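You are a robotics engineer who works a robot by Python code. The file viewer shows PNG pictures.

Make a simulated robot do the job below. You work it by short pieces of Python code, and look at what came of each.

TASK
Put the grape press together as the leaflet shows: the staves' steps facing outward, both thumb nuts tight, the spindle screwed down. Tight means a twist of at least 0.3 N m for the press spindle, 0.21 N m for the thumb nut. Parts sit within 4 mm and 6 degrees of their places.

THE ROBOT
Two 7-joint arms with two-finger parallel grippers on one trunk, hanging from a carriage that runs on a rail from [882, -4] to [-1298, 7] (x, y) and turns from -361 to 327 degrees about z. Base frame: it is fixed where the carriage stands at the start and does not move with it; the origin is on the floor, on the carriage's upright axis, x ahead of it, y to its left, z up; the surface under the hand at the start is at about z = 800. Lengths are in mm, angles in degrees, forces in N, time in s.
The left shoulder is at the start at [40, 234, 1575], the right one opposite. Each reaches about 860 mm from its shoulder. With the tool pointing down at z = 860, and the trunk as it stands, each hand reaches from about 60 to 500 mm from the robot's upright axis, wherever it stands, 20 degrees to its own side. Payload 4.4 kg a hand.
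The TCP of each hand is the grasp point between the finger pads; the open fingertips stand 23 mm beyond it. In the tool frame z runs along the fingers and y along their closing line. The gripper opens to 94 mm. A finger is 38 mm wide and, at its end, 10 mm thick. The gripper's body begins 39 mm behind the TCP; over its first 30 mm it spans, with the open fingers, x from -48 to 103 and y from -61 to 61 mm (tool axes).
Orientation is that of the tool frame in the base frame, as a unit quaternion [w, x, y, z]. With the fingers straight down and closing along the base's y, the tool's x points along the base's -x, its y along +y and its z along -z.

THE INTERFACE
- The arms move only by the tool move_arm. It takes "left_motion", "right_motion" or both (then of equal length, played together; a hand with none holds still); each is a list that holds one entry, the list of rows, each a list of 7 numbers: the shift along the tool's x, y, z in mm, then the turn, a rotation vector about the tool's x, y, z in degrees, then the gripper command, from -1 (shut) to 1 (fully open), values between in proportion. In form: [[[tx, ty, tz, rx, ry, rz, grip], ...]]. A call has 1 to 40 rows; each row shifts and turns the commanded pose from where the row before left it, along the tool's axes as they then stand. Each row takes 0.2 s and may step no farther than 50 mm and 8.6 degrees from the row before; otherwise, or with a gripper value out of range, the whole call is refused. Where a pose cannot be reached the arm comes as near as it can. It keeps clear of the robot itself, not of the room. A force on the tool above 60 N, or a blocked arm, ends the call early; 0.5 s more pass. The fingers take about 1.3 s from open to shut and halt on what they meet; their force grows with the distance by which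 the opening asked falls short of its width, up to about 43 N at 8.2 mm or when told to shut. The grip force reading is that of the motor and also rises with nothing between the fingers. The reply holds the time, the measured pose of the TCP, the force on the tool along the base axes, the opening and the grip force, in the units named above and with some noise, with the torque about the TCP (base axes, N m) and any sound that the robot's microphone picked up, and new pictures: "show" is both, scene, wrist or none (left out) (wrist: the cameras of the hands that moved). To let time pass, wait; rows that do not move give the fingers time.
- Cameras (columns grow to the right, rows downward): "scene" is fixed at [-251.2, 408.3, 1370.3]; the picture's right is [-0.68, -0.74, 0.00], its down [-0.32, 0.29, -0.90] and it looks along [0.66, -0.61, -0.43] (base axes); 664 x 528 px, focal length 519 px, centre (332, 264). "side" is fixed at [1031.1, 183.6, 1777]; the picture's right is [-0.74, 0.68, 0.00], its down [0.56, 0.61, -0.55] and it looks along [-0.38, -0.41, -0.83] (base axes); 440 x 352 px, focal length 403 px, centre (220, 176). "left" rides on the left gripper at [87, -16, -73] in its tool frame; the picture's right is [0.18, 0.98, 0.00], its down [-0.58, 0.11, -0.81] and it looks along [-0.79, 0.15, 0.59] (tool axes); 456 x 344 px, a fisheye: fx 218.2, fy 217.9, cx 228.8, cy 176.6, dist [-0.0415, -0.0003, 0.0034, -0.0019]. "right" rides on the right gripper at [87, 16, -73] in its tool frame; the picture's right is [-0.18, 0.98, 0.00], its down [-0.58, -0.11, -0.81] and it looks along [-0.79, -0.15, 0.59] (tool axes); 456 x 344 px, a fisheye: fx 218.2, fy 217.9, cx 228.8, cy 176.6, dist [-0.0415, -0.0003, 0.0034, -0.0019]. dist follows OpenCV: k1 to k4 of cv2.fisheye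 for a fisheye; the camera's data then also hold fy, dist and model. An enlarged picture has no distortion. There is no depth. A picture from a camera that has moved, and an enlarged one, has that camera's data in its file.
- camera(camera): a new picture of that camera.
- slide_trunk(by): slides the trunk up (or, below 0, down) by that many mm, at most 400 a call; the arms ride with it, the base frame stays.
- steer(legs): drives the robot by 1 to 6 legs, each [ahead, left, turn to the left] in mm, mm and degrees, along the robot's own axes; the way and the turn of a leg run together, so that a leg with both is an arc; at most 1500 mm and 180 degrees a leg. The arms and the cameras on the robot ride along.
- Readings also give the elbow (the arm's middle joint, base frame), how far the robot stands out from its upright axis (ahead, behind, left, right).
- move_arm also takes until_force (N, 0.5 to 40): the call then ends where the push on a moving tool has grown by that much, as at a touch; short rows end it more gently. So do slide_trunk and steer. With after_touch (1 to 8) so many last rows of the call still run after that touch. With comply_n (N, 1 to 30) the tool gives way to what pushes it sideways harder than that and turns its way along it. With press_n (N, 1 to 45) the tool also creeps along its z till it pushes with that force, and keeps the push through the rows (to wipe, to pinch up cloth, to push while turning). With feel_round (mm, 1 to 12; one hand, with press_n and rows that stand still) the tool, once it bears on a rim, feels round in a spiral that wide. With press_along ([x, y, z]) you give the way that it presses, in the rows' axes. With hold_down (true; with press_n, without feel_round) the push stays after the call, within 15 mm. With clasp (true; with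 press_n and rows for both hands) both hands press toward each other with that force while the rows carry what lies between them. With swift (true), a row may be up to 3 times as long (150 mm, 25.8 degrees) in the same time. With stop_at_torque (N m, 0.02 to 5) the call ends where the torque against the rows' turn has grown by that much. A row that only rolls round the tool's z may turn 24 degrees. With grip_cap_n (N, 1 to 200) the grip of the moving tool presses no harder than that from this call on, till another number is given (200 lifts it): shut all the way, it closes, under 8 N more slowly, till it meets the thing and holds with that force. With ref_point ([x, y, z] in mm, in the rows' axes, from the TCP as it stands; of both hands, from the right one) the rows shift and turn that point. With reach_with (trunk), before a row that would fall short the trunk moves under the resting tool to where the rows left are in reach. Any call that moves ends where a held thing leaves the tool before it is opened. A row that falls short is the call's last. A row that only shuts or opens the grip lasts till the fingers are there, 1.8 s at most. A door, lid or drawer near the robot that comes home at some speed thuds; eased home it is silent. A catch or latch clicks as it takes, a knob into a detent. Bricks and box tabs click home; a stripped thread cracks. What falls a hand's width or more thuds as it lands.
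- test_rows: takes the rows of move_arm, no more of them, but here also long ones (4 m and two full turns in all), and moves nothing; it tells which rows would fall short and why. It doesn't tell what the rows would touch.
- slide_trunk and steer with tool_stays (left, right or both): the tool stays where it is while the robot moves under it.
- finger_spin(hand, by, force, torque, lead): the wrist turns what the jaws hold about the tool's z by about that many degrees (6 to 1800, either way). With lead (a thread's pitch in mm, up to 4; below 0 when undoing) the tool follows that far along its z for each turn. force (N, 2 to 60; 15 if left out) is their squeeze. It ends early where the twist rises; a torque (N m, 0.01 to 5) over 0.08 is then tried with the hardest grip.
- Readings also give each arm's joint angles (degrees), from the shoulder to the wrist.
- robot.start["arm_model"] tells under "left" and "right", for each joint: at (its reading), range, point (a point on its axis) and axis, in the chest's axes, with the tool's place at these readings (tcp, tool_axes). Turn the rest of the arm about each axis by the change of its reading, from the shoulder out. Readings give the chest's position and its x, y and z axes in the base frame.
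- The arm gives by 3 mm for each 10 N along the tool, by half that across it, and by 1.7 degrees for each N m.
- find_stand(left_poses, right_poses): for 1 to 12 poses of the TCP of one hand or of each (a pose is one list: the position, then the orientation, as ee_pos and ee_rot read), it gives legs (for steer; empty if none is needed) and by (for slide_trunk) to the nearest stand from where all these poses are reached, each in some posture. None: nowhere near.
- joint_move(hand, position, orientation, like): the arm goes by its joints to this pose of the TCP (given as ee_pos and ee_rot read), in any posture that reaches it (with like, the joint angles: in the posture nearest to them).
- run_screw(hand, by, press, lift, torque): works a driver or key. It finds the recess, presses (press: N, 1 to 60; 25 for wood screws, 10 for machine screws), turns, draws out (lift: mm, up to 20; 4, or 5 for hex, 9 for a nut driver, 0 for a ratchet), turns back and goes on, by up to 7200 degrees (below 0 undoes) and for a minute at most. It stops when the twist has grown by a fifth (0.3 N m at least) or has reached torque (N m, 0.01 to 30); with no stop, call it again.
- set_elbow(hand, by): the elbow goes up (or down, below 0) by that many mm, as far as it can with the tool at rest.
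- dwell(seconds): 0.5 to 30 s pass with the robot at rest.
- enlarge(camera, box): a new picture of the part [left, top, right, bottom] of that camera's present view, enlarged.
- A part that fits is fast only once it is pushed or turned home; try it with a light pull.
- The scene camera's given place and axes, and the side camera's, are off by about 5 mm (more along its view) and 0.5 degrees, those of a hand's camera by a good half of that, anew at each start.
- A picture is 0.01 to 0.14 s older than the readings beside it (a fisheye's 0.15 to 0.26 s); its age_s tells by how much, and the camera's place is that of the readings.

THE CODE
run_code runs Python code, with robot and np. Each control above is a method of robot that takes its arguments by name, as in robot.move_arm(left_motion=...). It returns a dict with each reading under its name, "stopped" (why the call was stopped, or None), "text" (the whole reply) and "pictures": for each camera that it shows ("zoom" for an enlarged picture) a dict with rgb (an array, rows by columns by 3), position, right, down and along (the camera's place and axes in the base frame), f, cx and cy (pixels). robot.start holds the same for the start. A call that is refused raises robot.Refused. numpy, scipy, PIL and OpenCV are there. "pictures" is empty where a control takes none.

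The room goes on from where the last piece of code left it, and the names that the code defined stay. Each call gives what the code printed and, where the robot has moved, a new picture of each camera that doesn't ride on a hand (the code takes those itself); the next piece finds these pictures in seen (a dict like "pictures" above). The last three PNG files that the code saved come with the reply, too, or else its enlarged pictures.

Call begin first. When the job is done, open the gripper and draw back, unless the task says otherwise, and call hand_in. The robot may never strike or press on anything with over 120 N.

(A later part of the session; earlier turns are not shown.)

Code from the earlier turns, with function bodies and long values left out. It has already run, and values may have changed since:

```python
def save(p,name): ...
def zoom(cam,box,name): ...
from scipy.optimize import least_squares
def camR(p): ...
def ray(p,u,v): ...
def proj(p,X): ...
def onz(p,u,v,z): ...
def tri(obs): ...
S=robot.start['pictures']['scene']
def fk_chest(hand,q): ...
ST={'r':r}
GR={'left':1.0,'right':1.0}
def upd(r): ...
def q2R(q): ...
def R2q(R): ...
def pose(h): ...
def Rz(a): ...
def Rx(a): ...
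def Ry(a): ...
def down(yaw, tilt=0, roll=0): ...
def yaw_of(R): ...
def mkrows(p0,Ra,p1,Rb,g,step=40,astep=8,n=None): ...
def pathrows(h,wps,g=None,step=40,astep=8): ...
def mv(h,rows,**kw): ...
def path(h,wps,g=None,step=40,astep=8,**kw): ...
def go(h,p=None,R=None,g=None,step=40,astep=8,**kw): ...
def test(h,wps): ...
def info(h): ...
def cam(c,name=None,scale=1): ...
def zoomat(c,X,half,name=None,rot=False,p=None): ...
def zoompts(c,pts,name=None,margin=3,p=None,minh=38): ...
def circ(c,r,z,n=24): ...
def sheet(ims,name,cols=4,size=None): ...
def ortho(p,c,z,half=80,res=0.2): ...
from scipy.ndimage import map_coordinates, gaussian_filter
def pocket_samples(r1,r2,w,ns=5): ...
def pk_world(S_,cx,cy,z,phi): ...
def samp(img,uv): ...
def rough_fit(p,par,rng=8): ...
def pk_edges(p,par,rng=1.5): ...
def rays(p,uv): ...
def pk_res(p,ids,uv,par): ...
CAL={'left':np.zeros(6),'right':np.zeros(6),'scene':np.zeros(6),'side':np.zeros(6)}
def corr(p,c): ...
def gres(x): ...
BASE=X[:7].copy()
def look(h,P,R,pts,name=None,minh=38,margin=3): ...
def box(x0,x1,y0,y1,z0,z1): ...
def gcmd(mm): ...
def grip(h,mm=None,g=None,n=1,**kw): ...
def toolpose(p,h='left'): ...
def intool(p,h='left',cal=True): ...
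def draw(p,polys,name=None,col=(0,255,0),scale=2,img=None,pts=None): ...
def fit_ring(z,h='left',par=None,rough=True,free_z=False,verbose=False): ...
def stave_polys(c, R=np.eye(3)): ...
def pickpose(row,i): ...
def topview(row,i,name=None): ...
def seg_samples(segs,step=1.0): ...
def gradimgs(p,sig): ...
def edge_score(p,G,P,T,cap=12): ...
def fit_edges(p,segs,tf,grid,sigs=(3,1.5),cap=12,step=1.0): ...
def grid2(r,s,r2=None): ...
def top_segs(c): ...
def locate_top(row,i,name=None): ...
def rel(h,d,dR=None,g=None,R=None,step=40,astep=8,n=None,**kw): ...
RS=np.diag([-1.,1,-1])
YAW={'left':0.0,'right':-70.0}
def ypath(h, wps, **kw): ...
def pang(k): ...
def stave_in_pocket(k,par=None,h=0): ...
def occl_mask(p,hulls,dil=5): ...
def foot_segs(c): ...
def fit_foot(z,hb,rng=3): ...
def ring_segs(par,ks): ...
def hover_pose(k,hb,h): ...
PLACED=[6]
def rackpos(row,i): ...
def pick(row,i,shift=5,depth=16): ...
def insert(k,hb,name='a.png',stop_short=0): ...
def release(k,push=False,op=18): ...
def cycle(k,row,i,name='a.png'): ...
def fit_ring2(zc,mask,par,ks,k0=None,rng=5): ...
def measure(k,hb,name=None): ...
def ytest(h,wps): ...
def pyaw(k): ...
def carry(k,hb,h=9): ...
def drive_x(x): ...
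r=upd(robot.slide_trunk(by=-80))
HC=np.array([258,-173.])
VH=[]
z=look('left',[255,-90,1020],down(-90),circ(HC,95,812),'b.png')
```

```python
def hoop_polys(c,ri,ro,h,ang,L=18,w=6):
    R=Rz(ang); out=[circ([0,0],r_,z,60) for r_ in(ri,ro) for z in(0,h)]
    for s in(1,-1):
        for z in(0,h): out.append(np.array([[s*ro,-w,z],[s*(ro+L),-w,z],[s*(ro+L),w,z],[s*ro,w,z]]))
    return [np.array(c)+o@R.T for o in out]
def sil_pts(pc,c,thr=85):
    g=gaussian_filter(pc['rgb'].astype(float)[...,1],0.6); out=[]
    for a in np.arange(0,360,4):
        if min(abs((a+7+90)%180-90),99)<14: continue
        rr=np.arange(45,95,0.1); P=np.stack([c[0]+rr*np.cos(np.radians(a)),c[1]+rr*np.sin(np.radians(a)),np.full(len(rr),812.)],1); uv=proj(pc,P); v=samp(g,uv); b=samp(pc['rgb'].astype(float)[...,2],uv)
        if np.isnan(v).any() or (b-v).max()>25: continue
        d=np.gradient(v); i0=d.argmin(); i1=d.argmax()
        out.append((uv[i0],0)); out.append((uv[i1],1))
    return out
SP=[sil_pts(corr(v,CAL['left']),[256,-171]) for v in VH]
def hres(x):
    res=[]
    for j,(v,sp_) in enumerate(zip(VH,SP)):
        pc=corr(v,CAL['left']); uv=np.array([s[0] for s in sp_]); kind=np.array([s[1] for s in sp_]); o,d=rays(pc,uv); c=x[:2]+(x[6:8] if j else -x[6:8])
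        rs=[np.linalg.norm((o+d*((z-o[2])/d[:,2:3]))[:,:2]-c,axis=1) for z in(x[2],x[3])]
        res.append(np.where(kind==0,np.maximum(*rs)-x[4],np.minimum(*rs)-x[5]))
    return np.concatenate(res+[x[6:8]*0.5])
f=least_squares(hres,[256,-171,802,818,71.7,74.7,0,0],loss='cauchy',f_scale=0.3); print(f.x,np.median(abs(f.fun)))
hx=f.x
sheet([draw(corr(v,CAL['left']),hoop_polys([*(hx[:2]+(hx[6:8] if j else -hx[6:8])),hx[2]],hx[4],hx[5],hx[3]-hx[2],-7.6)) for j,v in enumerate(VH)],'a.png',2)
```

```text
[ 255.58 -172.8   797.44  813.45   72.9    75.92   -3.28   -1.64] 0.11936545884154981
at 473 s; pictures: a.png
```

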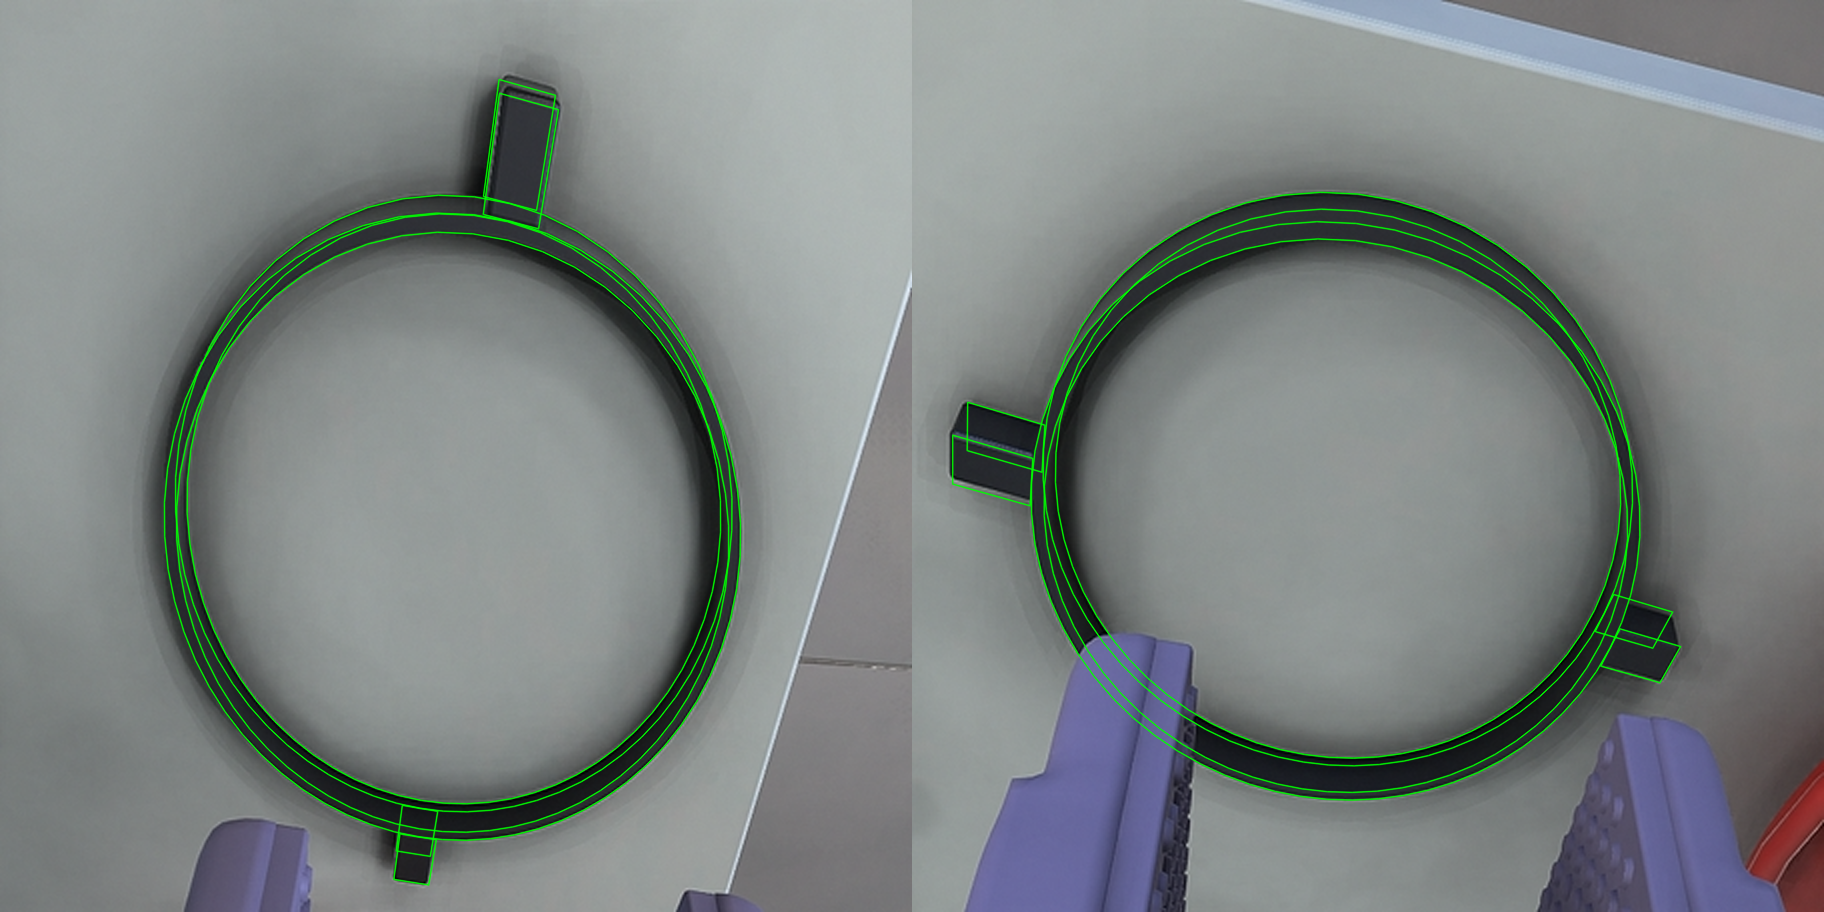

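```python
print(test('left',[([280,-130,1040],down(48))]))
ypath('left',[([280,-130,1040],-20),([280,-130,1040],40)]); upd(robot.dwell(seconds=0.5)); info('left')
P,R=pose('left'); z=zoomat('scene',P+R@np.array([30,0,-50]),70)
polys=[]
for x in range(-60,131,10): polys.append(np.array([[x,0,30],[x,0,-130]])@R.T+P)
for zz in range(-130,31,10): polys.append(np.array([[-60,0,zz],[130,0,zz]])@R.T+P)
img=draw(z,polys,scale=2,col=(0,200,0))
draw(z,[np.array([[0,0,30],[0,0,-130]])@R.T+P,np.array([[-60,0,0],[130,0,0]])@R.T+P],'a.png',col=(255,0,0),img=img); save(z,'b.png')
print(R.T@(S['position']-P))
```

```text
every row is in reach
left p [ 282.3 -129.9 1040. ] yaw 40.1 z [-0.001, 0.002, -1.0] F [0.3, -0.1, 0.1] T [-0.02, 0.02, -0.01] open 40.2 gf 0.2 
   q [-18.6, -3.2, -66.9, 112.1, -19.0, -106.7, 144.8] elb [371.6, 178.3, 1136.3] rob [290.5, -1.7, -44.4] chest 1493.8 t 477.2
[  61.28  755.93 -328.92]
at 477 s; pictures: scene, side, a.png, b.png
```

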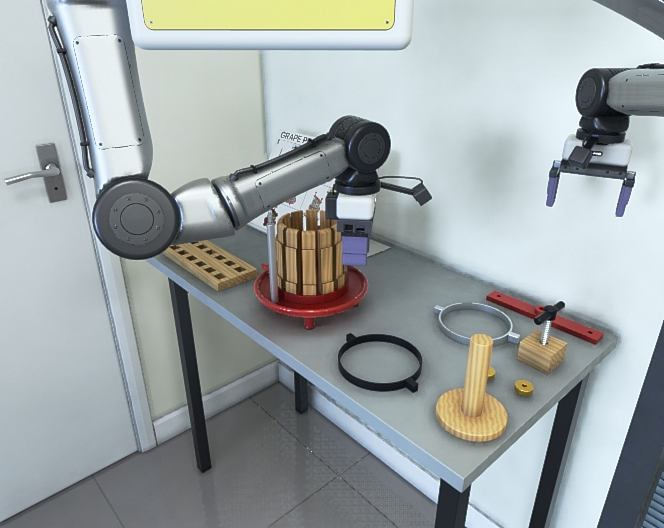

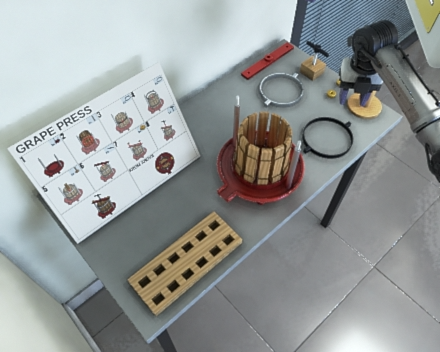

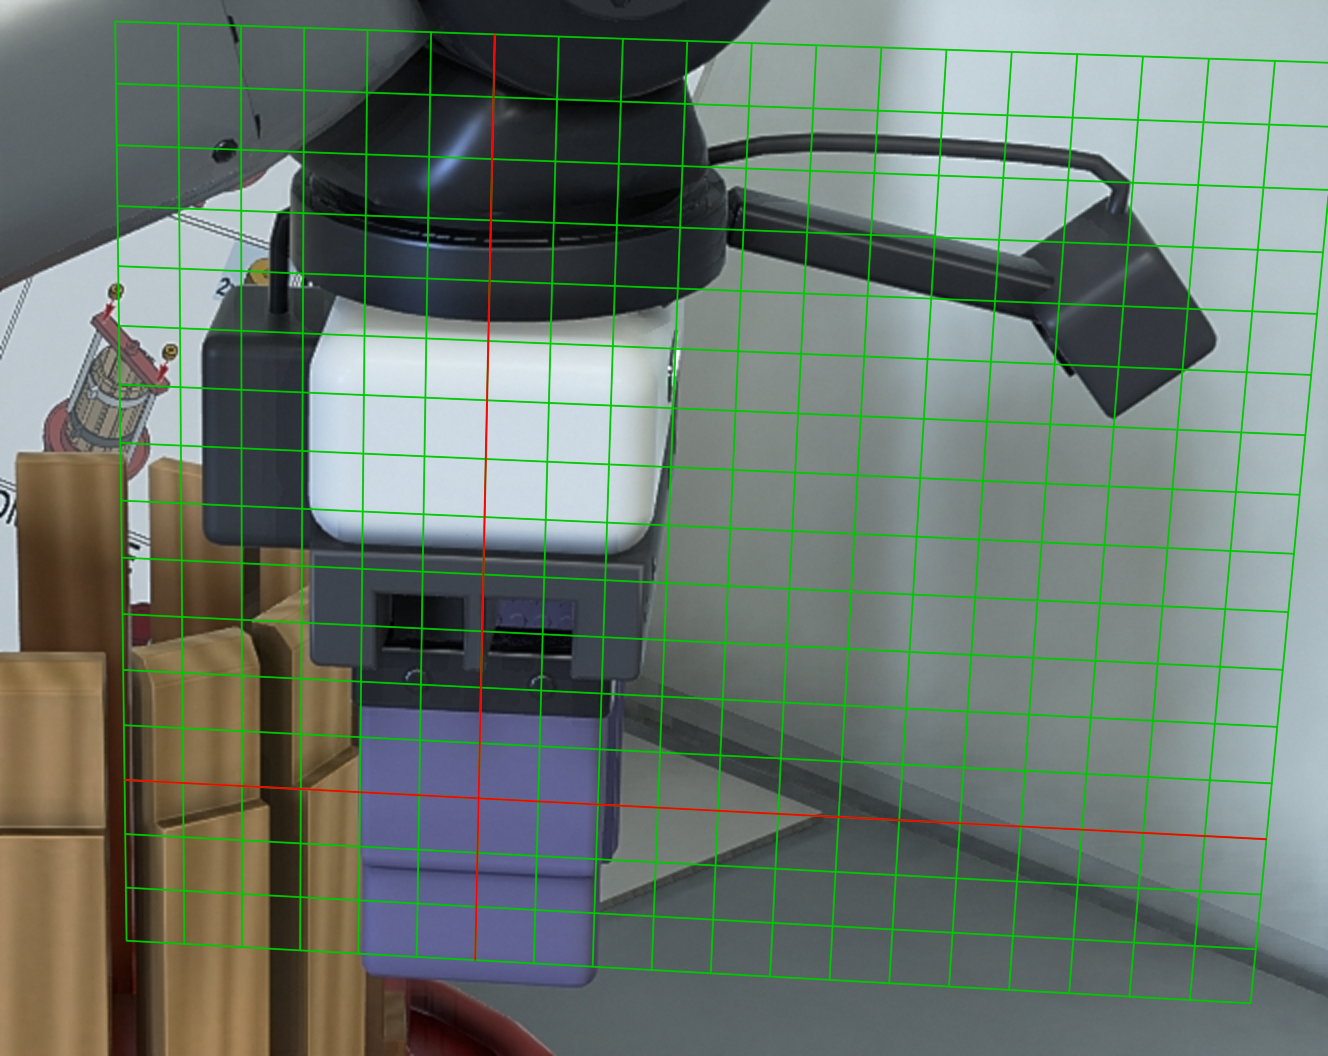

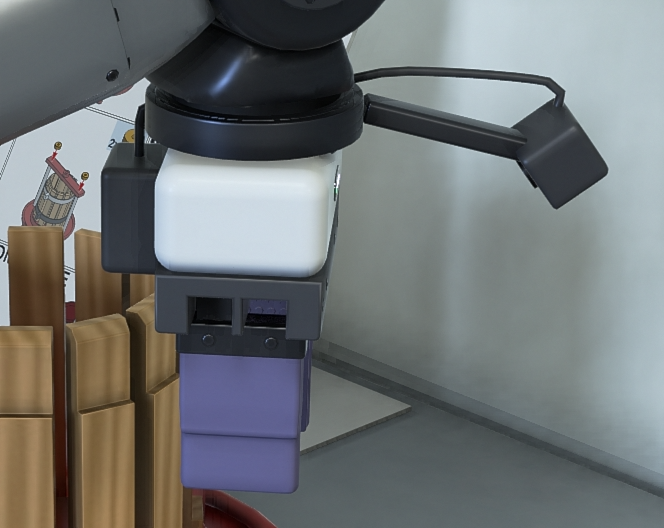

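```python
HANG=-7.6; HC=np.array([257.5,-171.5]); RT=97.0
u=np.array([np.cos(np.radians(HANG)),np.sin(np.radians(HANG))])
Pg=np.array([*(HC+u*RT),827.5]); GR['left']=gcmd(30)
ypath('left',[([320,-170,1040],HANG),([Pg[0]-10,Pg[1],1000],HANG),([Pg[0]-10,Pg[1],900],HANG)]); upd(robot.dwell(seconds=0.5)); info('left')
z=zoompts('left',box(320,395,-215,-155,803,850)); zc=corr(z,CAL['left'])
img=draw(zc,hoop_polys([*HC,803],71.6,74.6,16,HANG)+[circ(BASE,125,852,120)],'a.png')
zoomat('scene',[380,-190,880],70,'b.png');
```

```text
left p [ 347.6 -183.8  900.7] yaw -7.5 z [0.004, -0.002, -1.0] F [0.3, 0.6, 0.4] T [0.03, 0.03, -0.01] open 30.4 gf 0.0 
   q [-2.1, -0.2, -66.4, 86.0, -2.1, -85.3, 103.7] elb [466.0, 116.9, 1117.6] rob [290.5, -1.7, -44.4] chest 1493.4 t 480.4
at 480 s; pictures: scene, side, a.png, b.png
```

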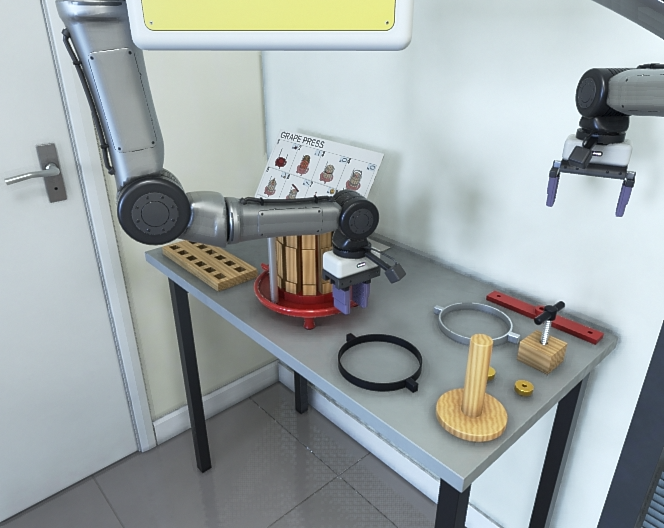

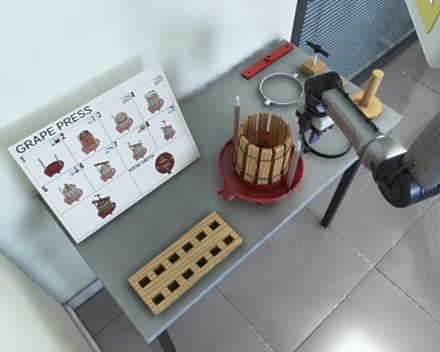

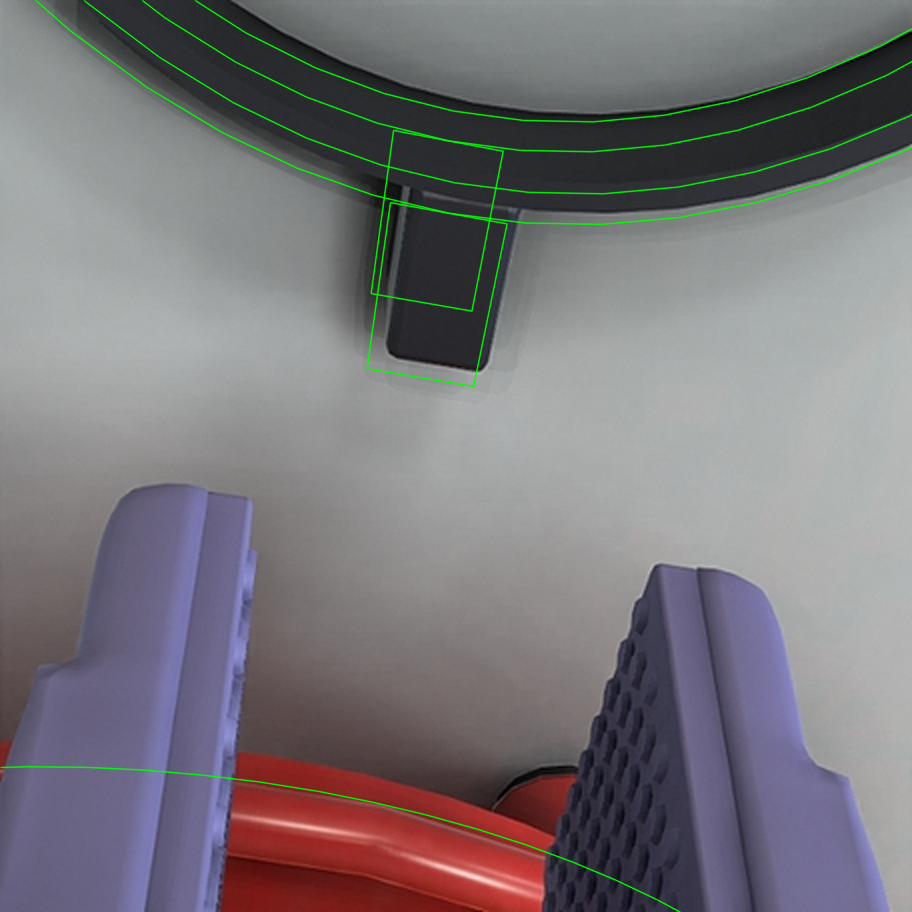

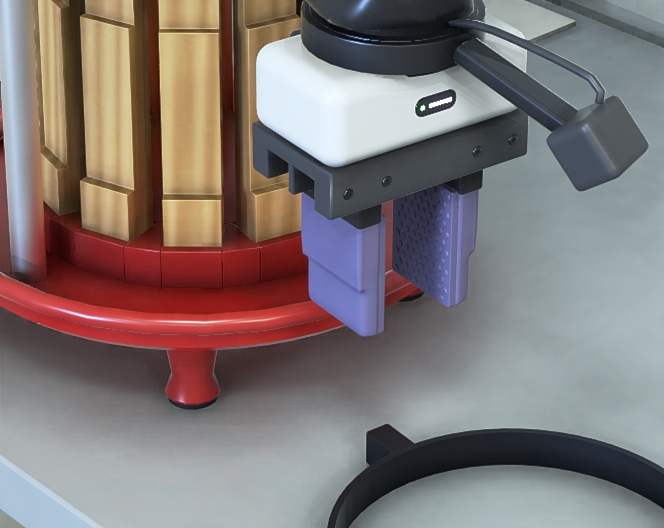

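```python
def lug_segs(c,ang,ri,ro,h=16,L=18,w=6):
    R=Rz(ang); S_=[((ro+1,-w,h),(ro+L,-w,h)),((ro+1,w,h),(ro+L,w,h)),((ro+L,-w,h),(ro+L,w,h))]
    for a in np.r_[np.arange(-30,-6,4),np.arange(8,30,4)]:
        b=a+4; S_.append(([ro*np.cos(np.radians(a)),ro*np.sin(np.radians(a)),h],[ro*np.cos(np.radians(b)),ro*np.sin(np.radians(b)),h]))
    return [(np.array(c)+R@np.array(a,float),np.array(c)+R@np.array(b,float)) for a,b in S_]
def fit_lug(zc,c,ang,ri,ro,name=None,rng=4):
    c=np.array(c,float); piv=c+Rz(ang)@[ro+9,0,0]
    tf=lambda x,P,T:((P-piv)@Rz(x[2]).T+piv+[x[0],x[1],0],T@Rz(x[2]).T)
    x,s=fit_edges(zc,lug_segs(c,ang,ri,ro),tf,[(a,b,0) for a,b in grid2(rng,0.5)],cap=25)
    c2=tf(x,c[None],np.zeros((1,3)))[0][0]; print('lug',x,s,c2)
    if name: draw(zc,hoop_polys(c2,ri,ro,16,ang+x[2]),name)
    return c2,ang+x[2]
c2,a2=fit_lug(zc,[*HC,803],HANG,71.6,74.6,'a.png')
Pc,Rc=toolpose(z); Pg=c2+Rz(a2)@[RT,0,0]+[0,0,23]; d=Pg-Pc; print(d)
rel('left',d+[0,0,55],down(a2)@Rc.T); r=rel('left',[0,0,-30],step=10,until_force=5); info('left')
zoomat('scene',[370,-190,850],50,'b.png');
```

```text
lug [-1.29  1.2  -0.22] 18.097590214932605 [ 256.26 -169.98  803.  ]
[  8.23   1.4  -73.98]
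left p [ 352.7 -181.8  849.9] yaw -8.0 z [0.002, -0.0, -1.0] F [-0.7, 0.3, -0.4] T [0.02, -0.04, 0.02] open 30.4 gf 0.1 
   q [-0.6, -1.0, -66.6, 75.6, -1.2, -76.3, 103.6] elb [466.7, 108.2, 1121.9] rob [290.5, -1.7, -44.4] chest 1493.7 t 483.0
at 483 s; pictures: scene, side, a.png, b.png
```

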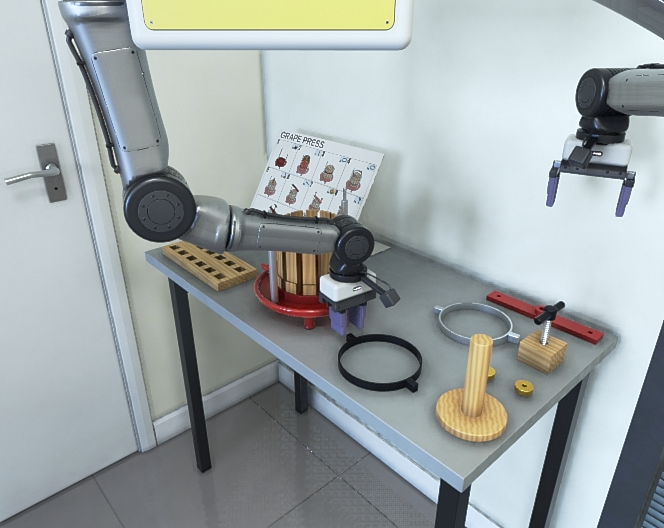

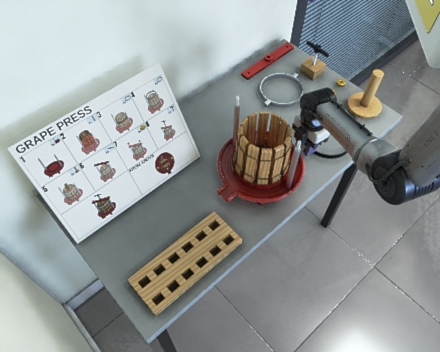

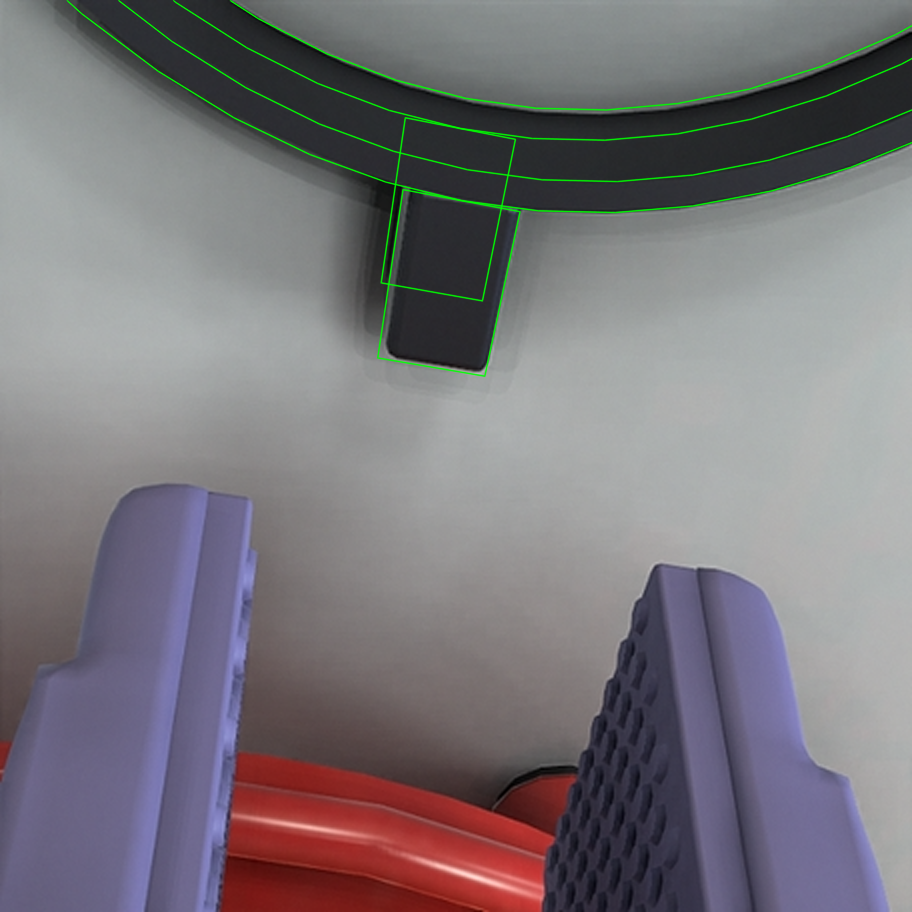

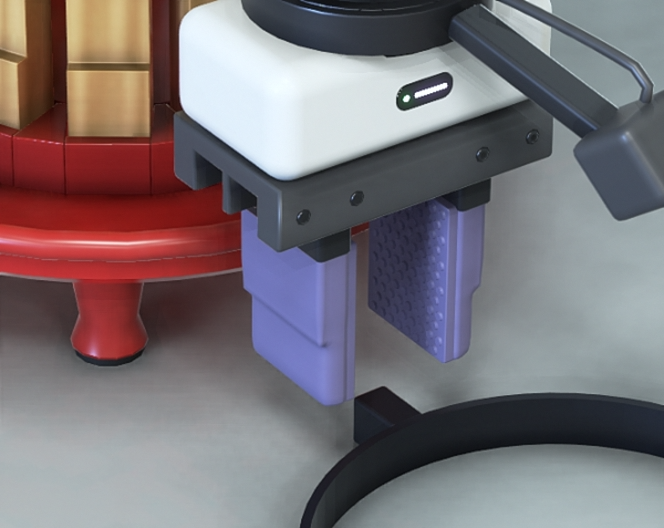

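```python
r=rel('left',[0,0,-15],step=8,until_force=4)
r=mv('left',[[0,0,2,0,0,0,GR['left']]]*8,until_force=4); info('left'); upd(robot.dwell(seconds=0.5))
z=zoompts('left',box(325,355,-195,-170,803,820),margin=10); zc=corr(z,CAL['left']); Pc,Rc=toolpose(z); print(Pc)
zt=(Pc[2]+pose('left')[0][2])/2-23
c3,a3=fit_lug(zc,[c2[0],c2[1],Pc[2]-23],a2,71.6,74.6,'a.png'); print('hoop centre in tool',Rc.T@(c3-Pc))
zoomat('scene',[350,-185,830],40,'b.png');
```

```text
STOPPED: stopped in row 8 (left hand): the force on the tool changed by as much as was asked; the commanded pose now lies on the row's line, as far along as the tool got
left p [ 351.5 -181.6  822.7] yaw -8.0 z [0.002, -0.0, -1.0] F [-0.3, 0.6, -0.1] T [0.01, 0.03, -0.03] open 30.4 gf 0.0 
   q [-0.1, -3.0, -66.1, 68.1, -1.5, -70.8, 103.3] elb [460.7, 94.6, 1120.4] rob [290.5, -1.7, -44.4] chest 1493.7 t 486.3
[ 351.39 -183.43  823.19]
lug [ 0.96  0.1  -0.53] 12.04129248356985 [ 257.32 -169.11  800.19]
hoop centre in tool [95.2   0.98 22.76]
at 487 s; pictures: scene, side, a.png, b.png
```

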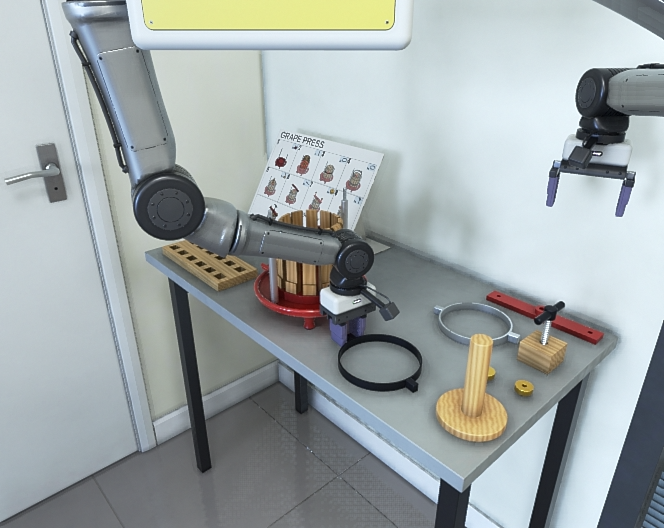

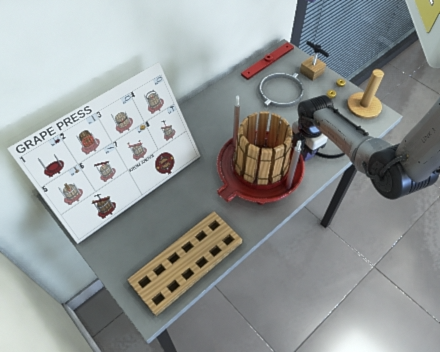

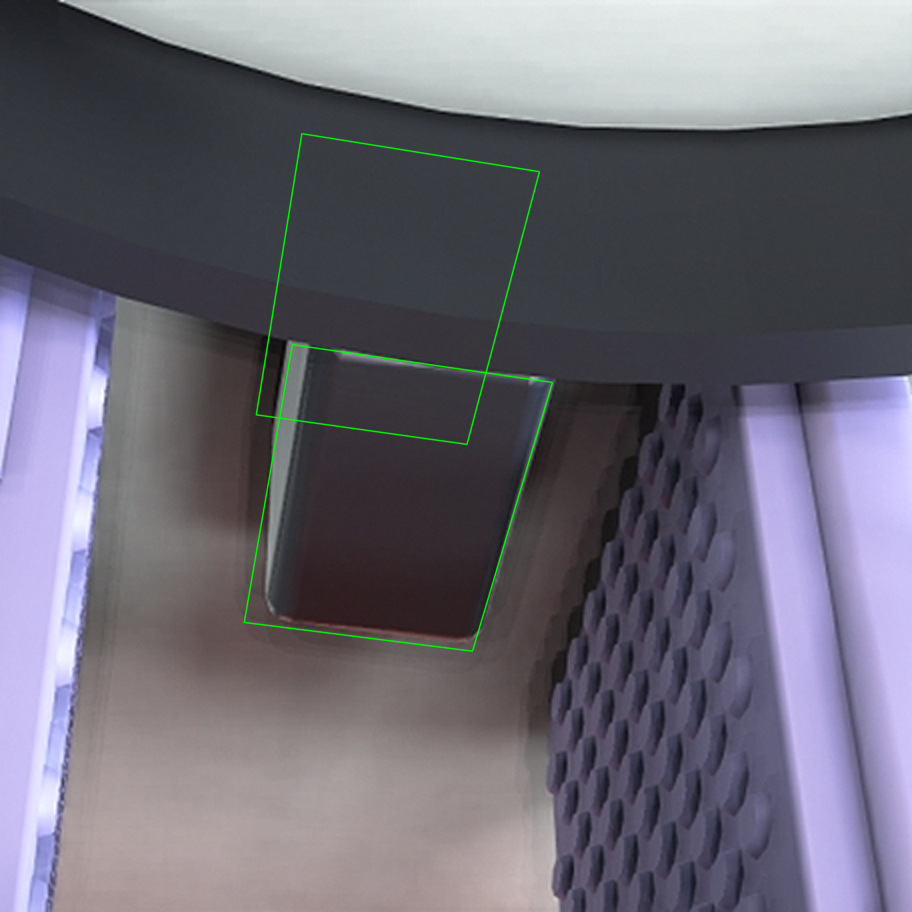

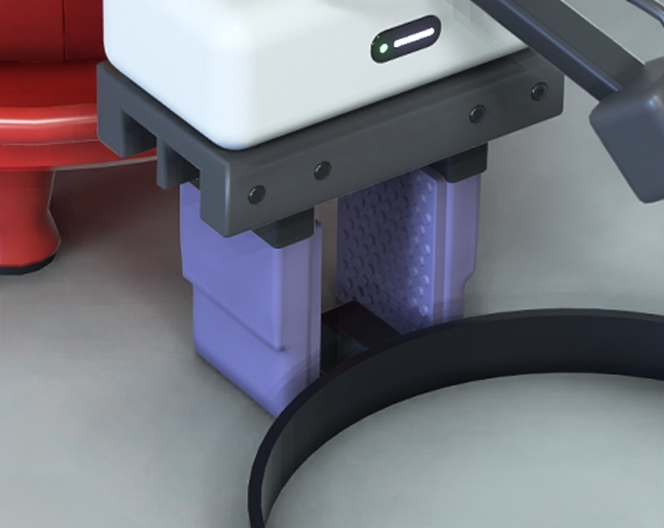

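```python
mv('left',[[-1.5,0.4,-0.8,0,0,0,GR['left']]]); r=upd(robot.dwell(seconds=2)); F0=np.array(r['left_mean force'])
grip('left',g=-1); upd(robot.dwell(seconds=0.5)); info('left')
z1=zoompts('left',box(325,355,-195,-170,803,820),margin=25); s1=zoomat('scene',[270,-175,830],65)
rel('left',[0,0,20],step=5); r=upd(robot.dwell(seconds=2)); info('left'); print(np.array(r['left_mean force'])-F0)
z2=zoompts('left',box(325,355,-195,-170,823,840),margin=25); s2=zoomat('scene',[270,-175,830],65)
sheet([s1['rgb'],s2['rgb']],'a.png',2); sheet([z1['rgb'],z2['rgb']],'b.png',2)
```

```text
left p [ 354.7 -182.9  823.5] yaw -8.0 z [0.002, -0.0, -1.0] F [0.1, 0.1, 0.0] T [0.03, 0.0, 0.03] open 11.2 gf 43.0 
   q [0.0, -2.7, -66.0, 68.6, -1.3, -71.1, 103.1] elb [460.9, 93.2, 1122.1] rob [290.5, -1.7, -44.4] chest 1493.7 t 490.9
left p [ 351.9 -182.3  844.5] yaw -8.0 z [0.002, -0.002, -1.0] F [0.6, -0.5, -1.6] T [-0.03, -0.24, -0.01] open 11.2 gf 43.1 
   q [-0.7, -1.7, -65.8, 73.8, -1.7, -75.0, 102.9] elb [463.5, 100.6, 1119.1] rob [290.5, -1.7, -44.4] chest 1493.7 t 494.0
[-0.26  0.03 -2.6 ]
at 494 s; pictures: scene, side, a.png, b.png
```

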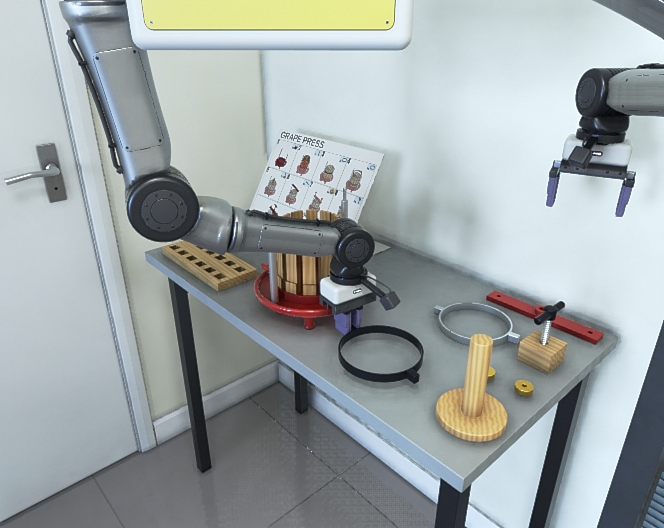

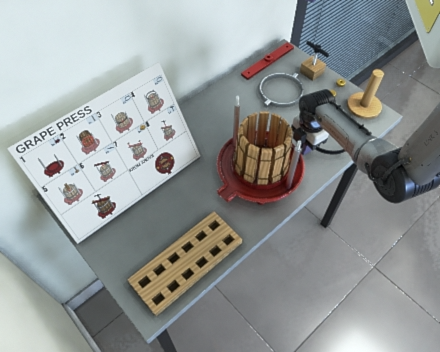

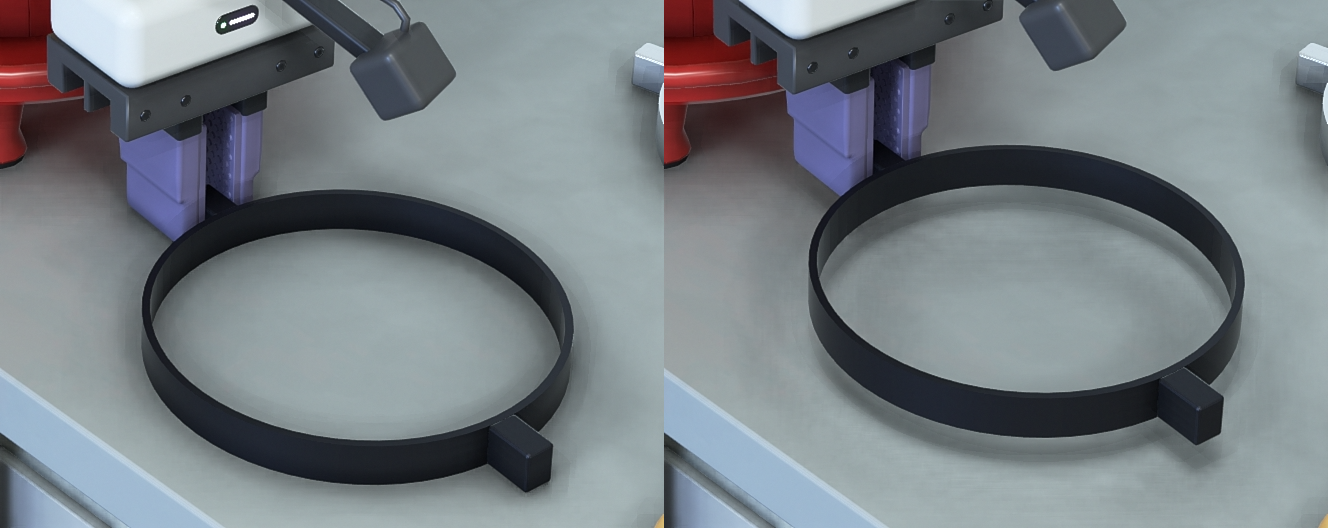

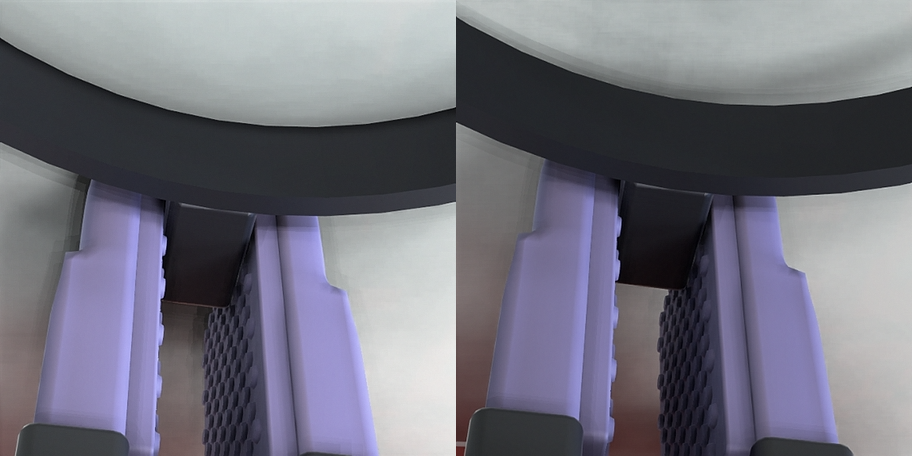

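```python
HH=np.array([97.0,0.3,23.6])   # hoop bottom centre in tool
def hoop_tcp(zb,c=None,yaw=None):
    c=BASE[:2] if c is None else c; yaw=BASE[3] if yaw is None else yaw
    return np.array([c[0],c[1],zb])-down(yaw)@HH
P1=hoop_tcp(1060); print(P1)
ypath('left',[([340,-182,900],None),([340,-182,P1[2]],None),(P1,BASE[3])],step=14); upd(robot.dwell(seconds=0.5))
go('left',hoop_tcp(1008),down(BASE[3]),step=10,until_force=4); upd(robot.dwell(seconds=1)); info('left')
def top_ring_segs(par,ks):
    out=[]
    for k in ks:
        c,Rs=stave_in_pocket(k,par,h=-18)
        for a,b in [((-12,0,147),(12,0,147)),((-12,0,147),(-12,5,147)),((12,0,147),(12,5,147)),((-12,9.2,142.3),(12,9.2,142.3))]:
            out.append((c+Rs@np.array(a),c+Rs@np.array(b)))
    return out
p=cam('left','c.png',2)
z=zoompts('left',np.array(top_ring_segs(BASE,[10,11,0,1])).reshape(-1,3),margin=10); zc=corr(z,CAL['left']); Pc,Rc=toolpose(z)
img=draw(zc,[np.array(s_) for s_ in top_ring_segs(BASE,range(12))],col=(0,255,255))
draw(zc,hoop_polys(Pc+Rc@HH,72.3,75.3,16,yaw_of(Rc)),'a.png',img=img)
zoomat('scene',[503,-220,990],60,'b.png');
```

```text
[ 600.22 -218.59 1083.6 ]
left p [ 599.9 -219.5 1030.9] yaw 1.5 z [-0.0, 0.002, -1.0] F [0.2, 0.5, -2.5] T [0.04, -0.27, 0.04] open 11.2 gf 42.9 
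   q [43.7, 26.3, -84.7, 104.2, 46.1, -85.0, 124.1] elb [761.8, 62.0, 1241.4] rob [290.5, -1.7, -44.4] chest 1494.2 t 507.3
at 507 s; pictures: scene, side, c.png, a.png, b.png
```

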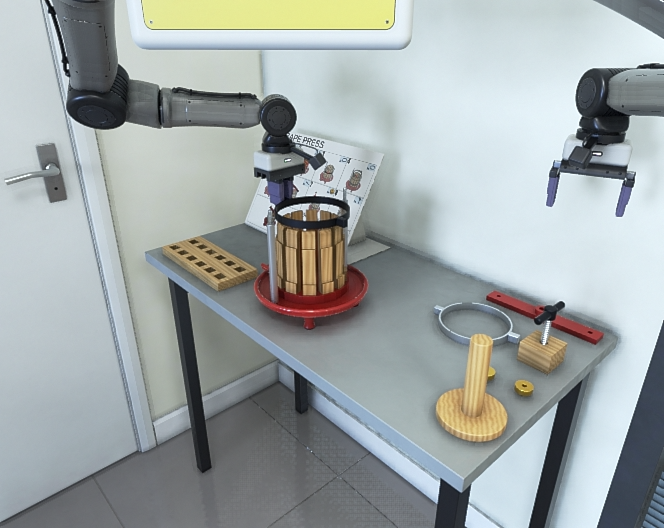

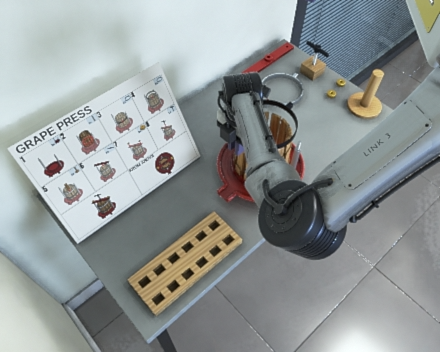

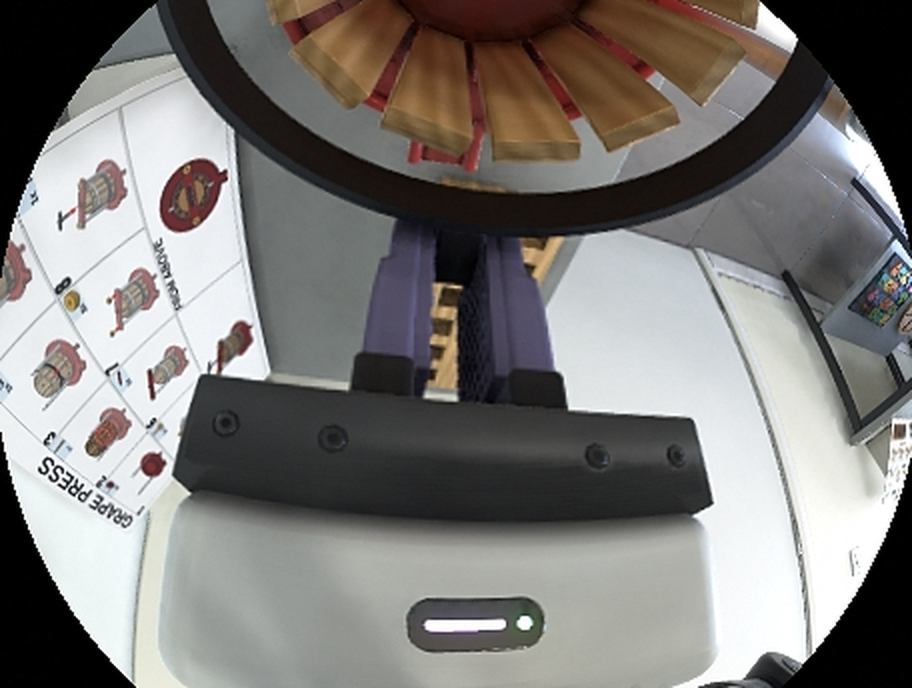

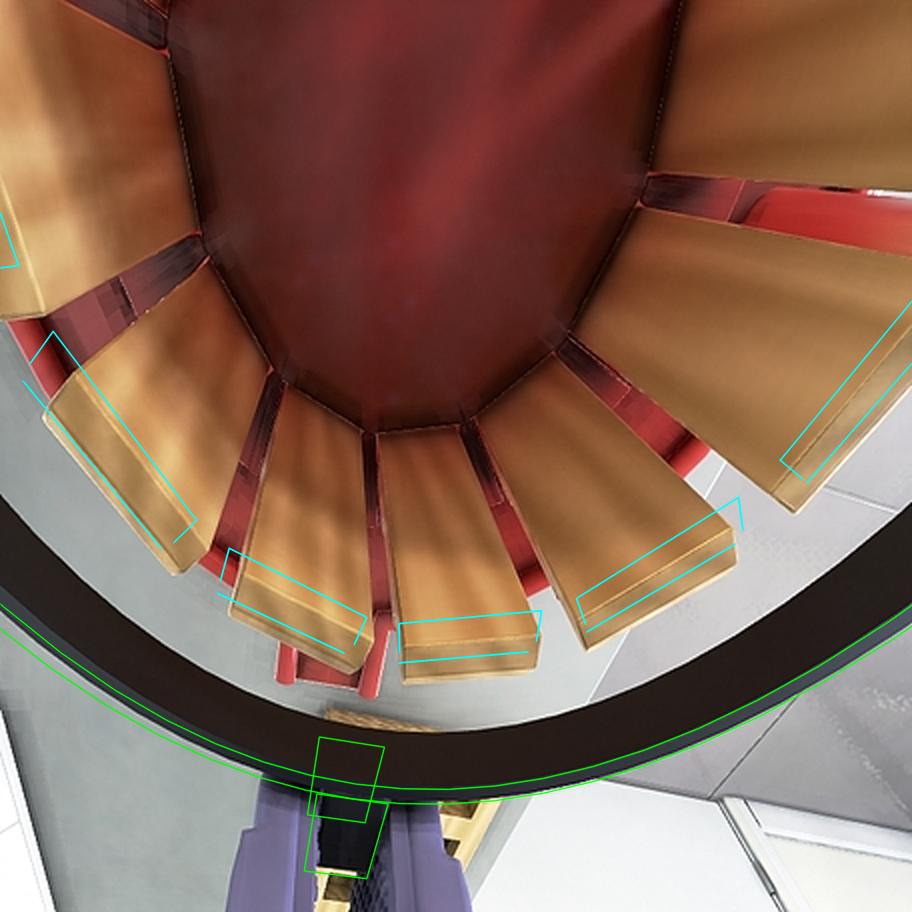

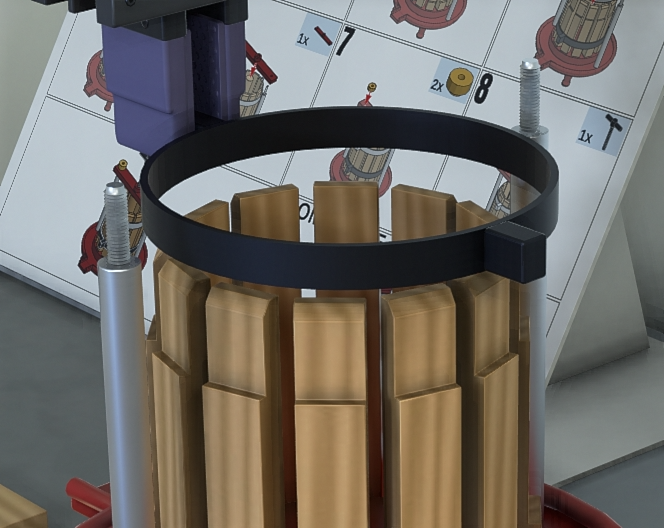

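```python
def arc_segs(c,r_,z,a0,a1,da=5,R=np.eye(3)):
    A=np.radians(np.arange(a0,a1+1e-6,da)); pts=np.array(c)+np.stack([r_*np.cos(A),r_*np.sin(A),np.full(len(A),float(z))],1)@R.T
    return [(pts[i],pts[i+1]) for i in range(len(pts)-1)]
def fit_tops(zc,ks,rng=6,name=None):
    segs=[]
    for k in ks:
        c,Rs=stave_in_pocket(k,h=-18)
        for a,b in [((-12,0,147),(12,0,147)),((-12,0,147),(-12,5,147)),((12,0,147),(12,5,147)),((-12,5,147),(12,5,147)),((-12,0,147),(-12,0,110)),((12,0,147),(12,0,110))]:
            segs.append((c+Rs@np.array(a),c+Rs@np.array(b)))
    x,s=fit_edges(zc,segs,lambda x,P,T:(P+x,T),[(a,b,c) for a,b in grid2(rng,0.75) for c in(-2,0,2)],sigs=(2,1.2),cap=12)
    print('tops',x,s)
    img=draw(zc,[np.array(s_)+x for s_ in segs],name,col=(0,255,255)); return x,img
def fit_hoop_hand(pt,HH,ri,ro,span=65):
    segs=arc_segs(HH,ri,0,-span,span,R=RS)+arc_segs(HH,ro,16,-span,-25,R=RS)+arc_segs(HH,ro,16,25,span,R=RS)
    x,s=fit_edges(pt,segs,lambda x,P,T:(P+x,T),[(a,b,0) for a,b in grid2(2,0.5)],sigs=(1.2,0.8),cap=25,step=2)
    print('hoop in hand',HH+x,s); return HH+x,[np.array(s_)+x for s_ in segs]
xt,img=fit_tops(zc,[9,10,11,0,1,2]); 
H2,sg=fit_hoop_hand(intool(z),HH,72.3,75.3,55); draw(intool(z),sg,'a.png',img=img)
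H3,sg=fit_hoop_hand(intool(p),HH,72.3,75.3,70); draw(intool(p),sg,'b.png')
print('err',BASE[:2]+xt[:2]-(Pc+Rc@H2)[:2],BASE[:2]+xt[:2]-(Pc+Rc@H3)[:2],Pc)
```

```text
tops [3.69 1.72 0.87] 10.322020967270518
hoop in hand [95.64  2.   26.38] 24.907323215114197
hoop in hand [95.72  1.92 26.37] 23.964246499663865
err [3.97 2.49] [4.05 2.58] [ 598.61 -220.96 1031.84]
at 507 s; pictures: a.png, b.png
```

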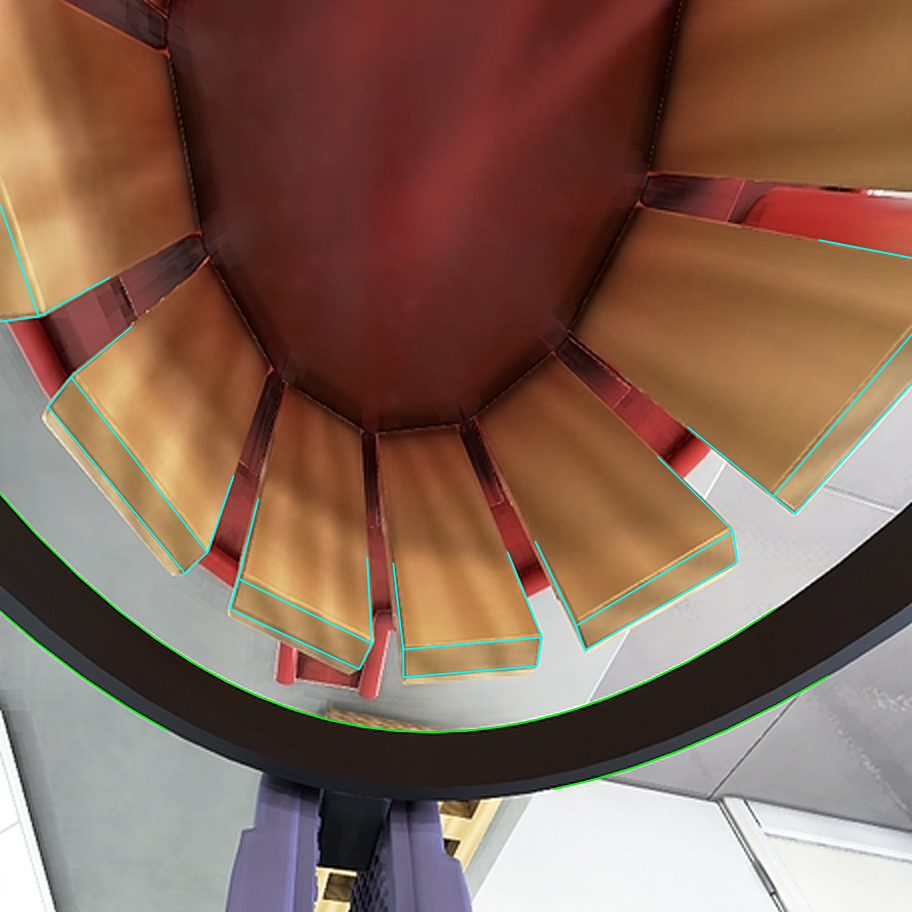

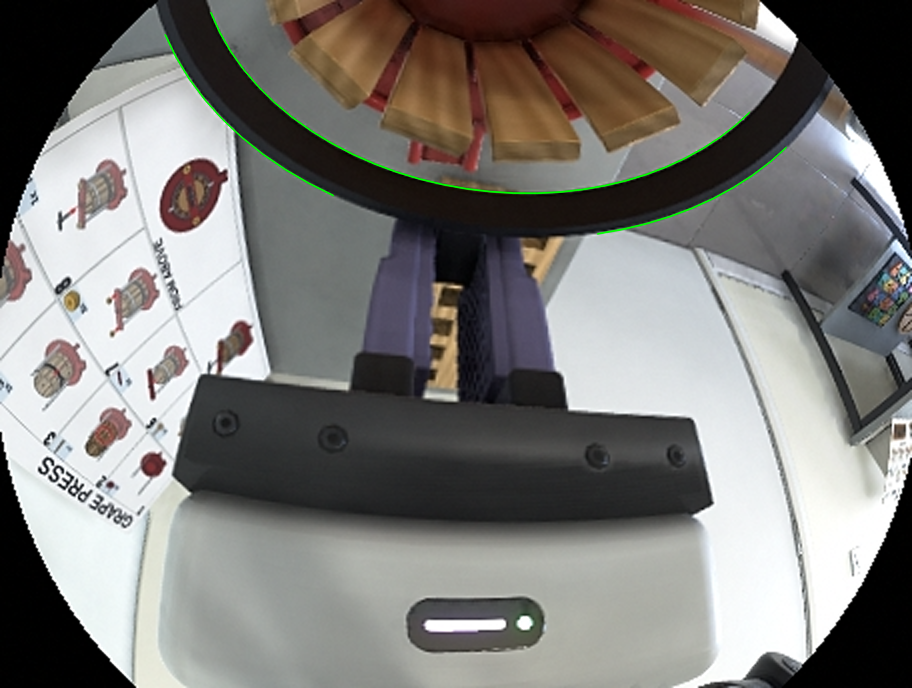

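```python
rel('left',[4,2.5,-3]); r=rel('left',[0,0,-33],step=5,until_force=2.5); upd(robot.dwell(seconds=1)); info('left')
def hoop_err(HH,ri,ro,x0=np.zeros(3),name='a.png'):
    z=zoompts('left',np.array(top_ring_segs(BASE,[10,11,0,1])).reshape(-1,3)+x0,margin=10); zc=corr(z,CAL['left']); Pc,Rc=toolpose(z)
    xt,img=fit_tops(zc,[9,10,11,0,1,2],name=name)
    e=BASE[:2]+xt[:2]-(Pc+Rc@HH)[:2]; print('err',e,'hoop bottom z',(Pc+Rc@HH)[2]-xt[2],Pc); return e,xt
HH=np.array([96.0,1.9,25.0])
e,xt=hoop_err(HH,72.3,75.3,xt)
zoomat('scene',[503,-220,960],55,'b.png');
```

```text
left p [ 603.3 -215.7  994. ] yaw 1.5 z [-0.0, 0.002, -1.0] F [-0.5, -1.2, -3.1] T [0.03, -0.24, -0.01] open 11.2 gf 42.8 
   q [41.2, 25.8, -85.4, 99.3, 43.8, -80.8, 121.7] elb [742.2, 69.3, 1230.9] rob [290.5, -1.7, -44.4] chest 1494.2 t 510.7
tops [ 3.53  1.9  -0.08] 10.631772616411478
err [ 0.78 -1.32] hoop bottom z 971.492693146606 [ 601.99 -217.01  996.52]
at 511 s; pictures: scene, side, a.png, b.png
```

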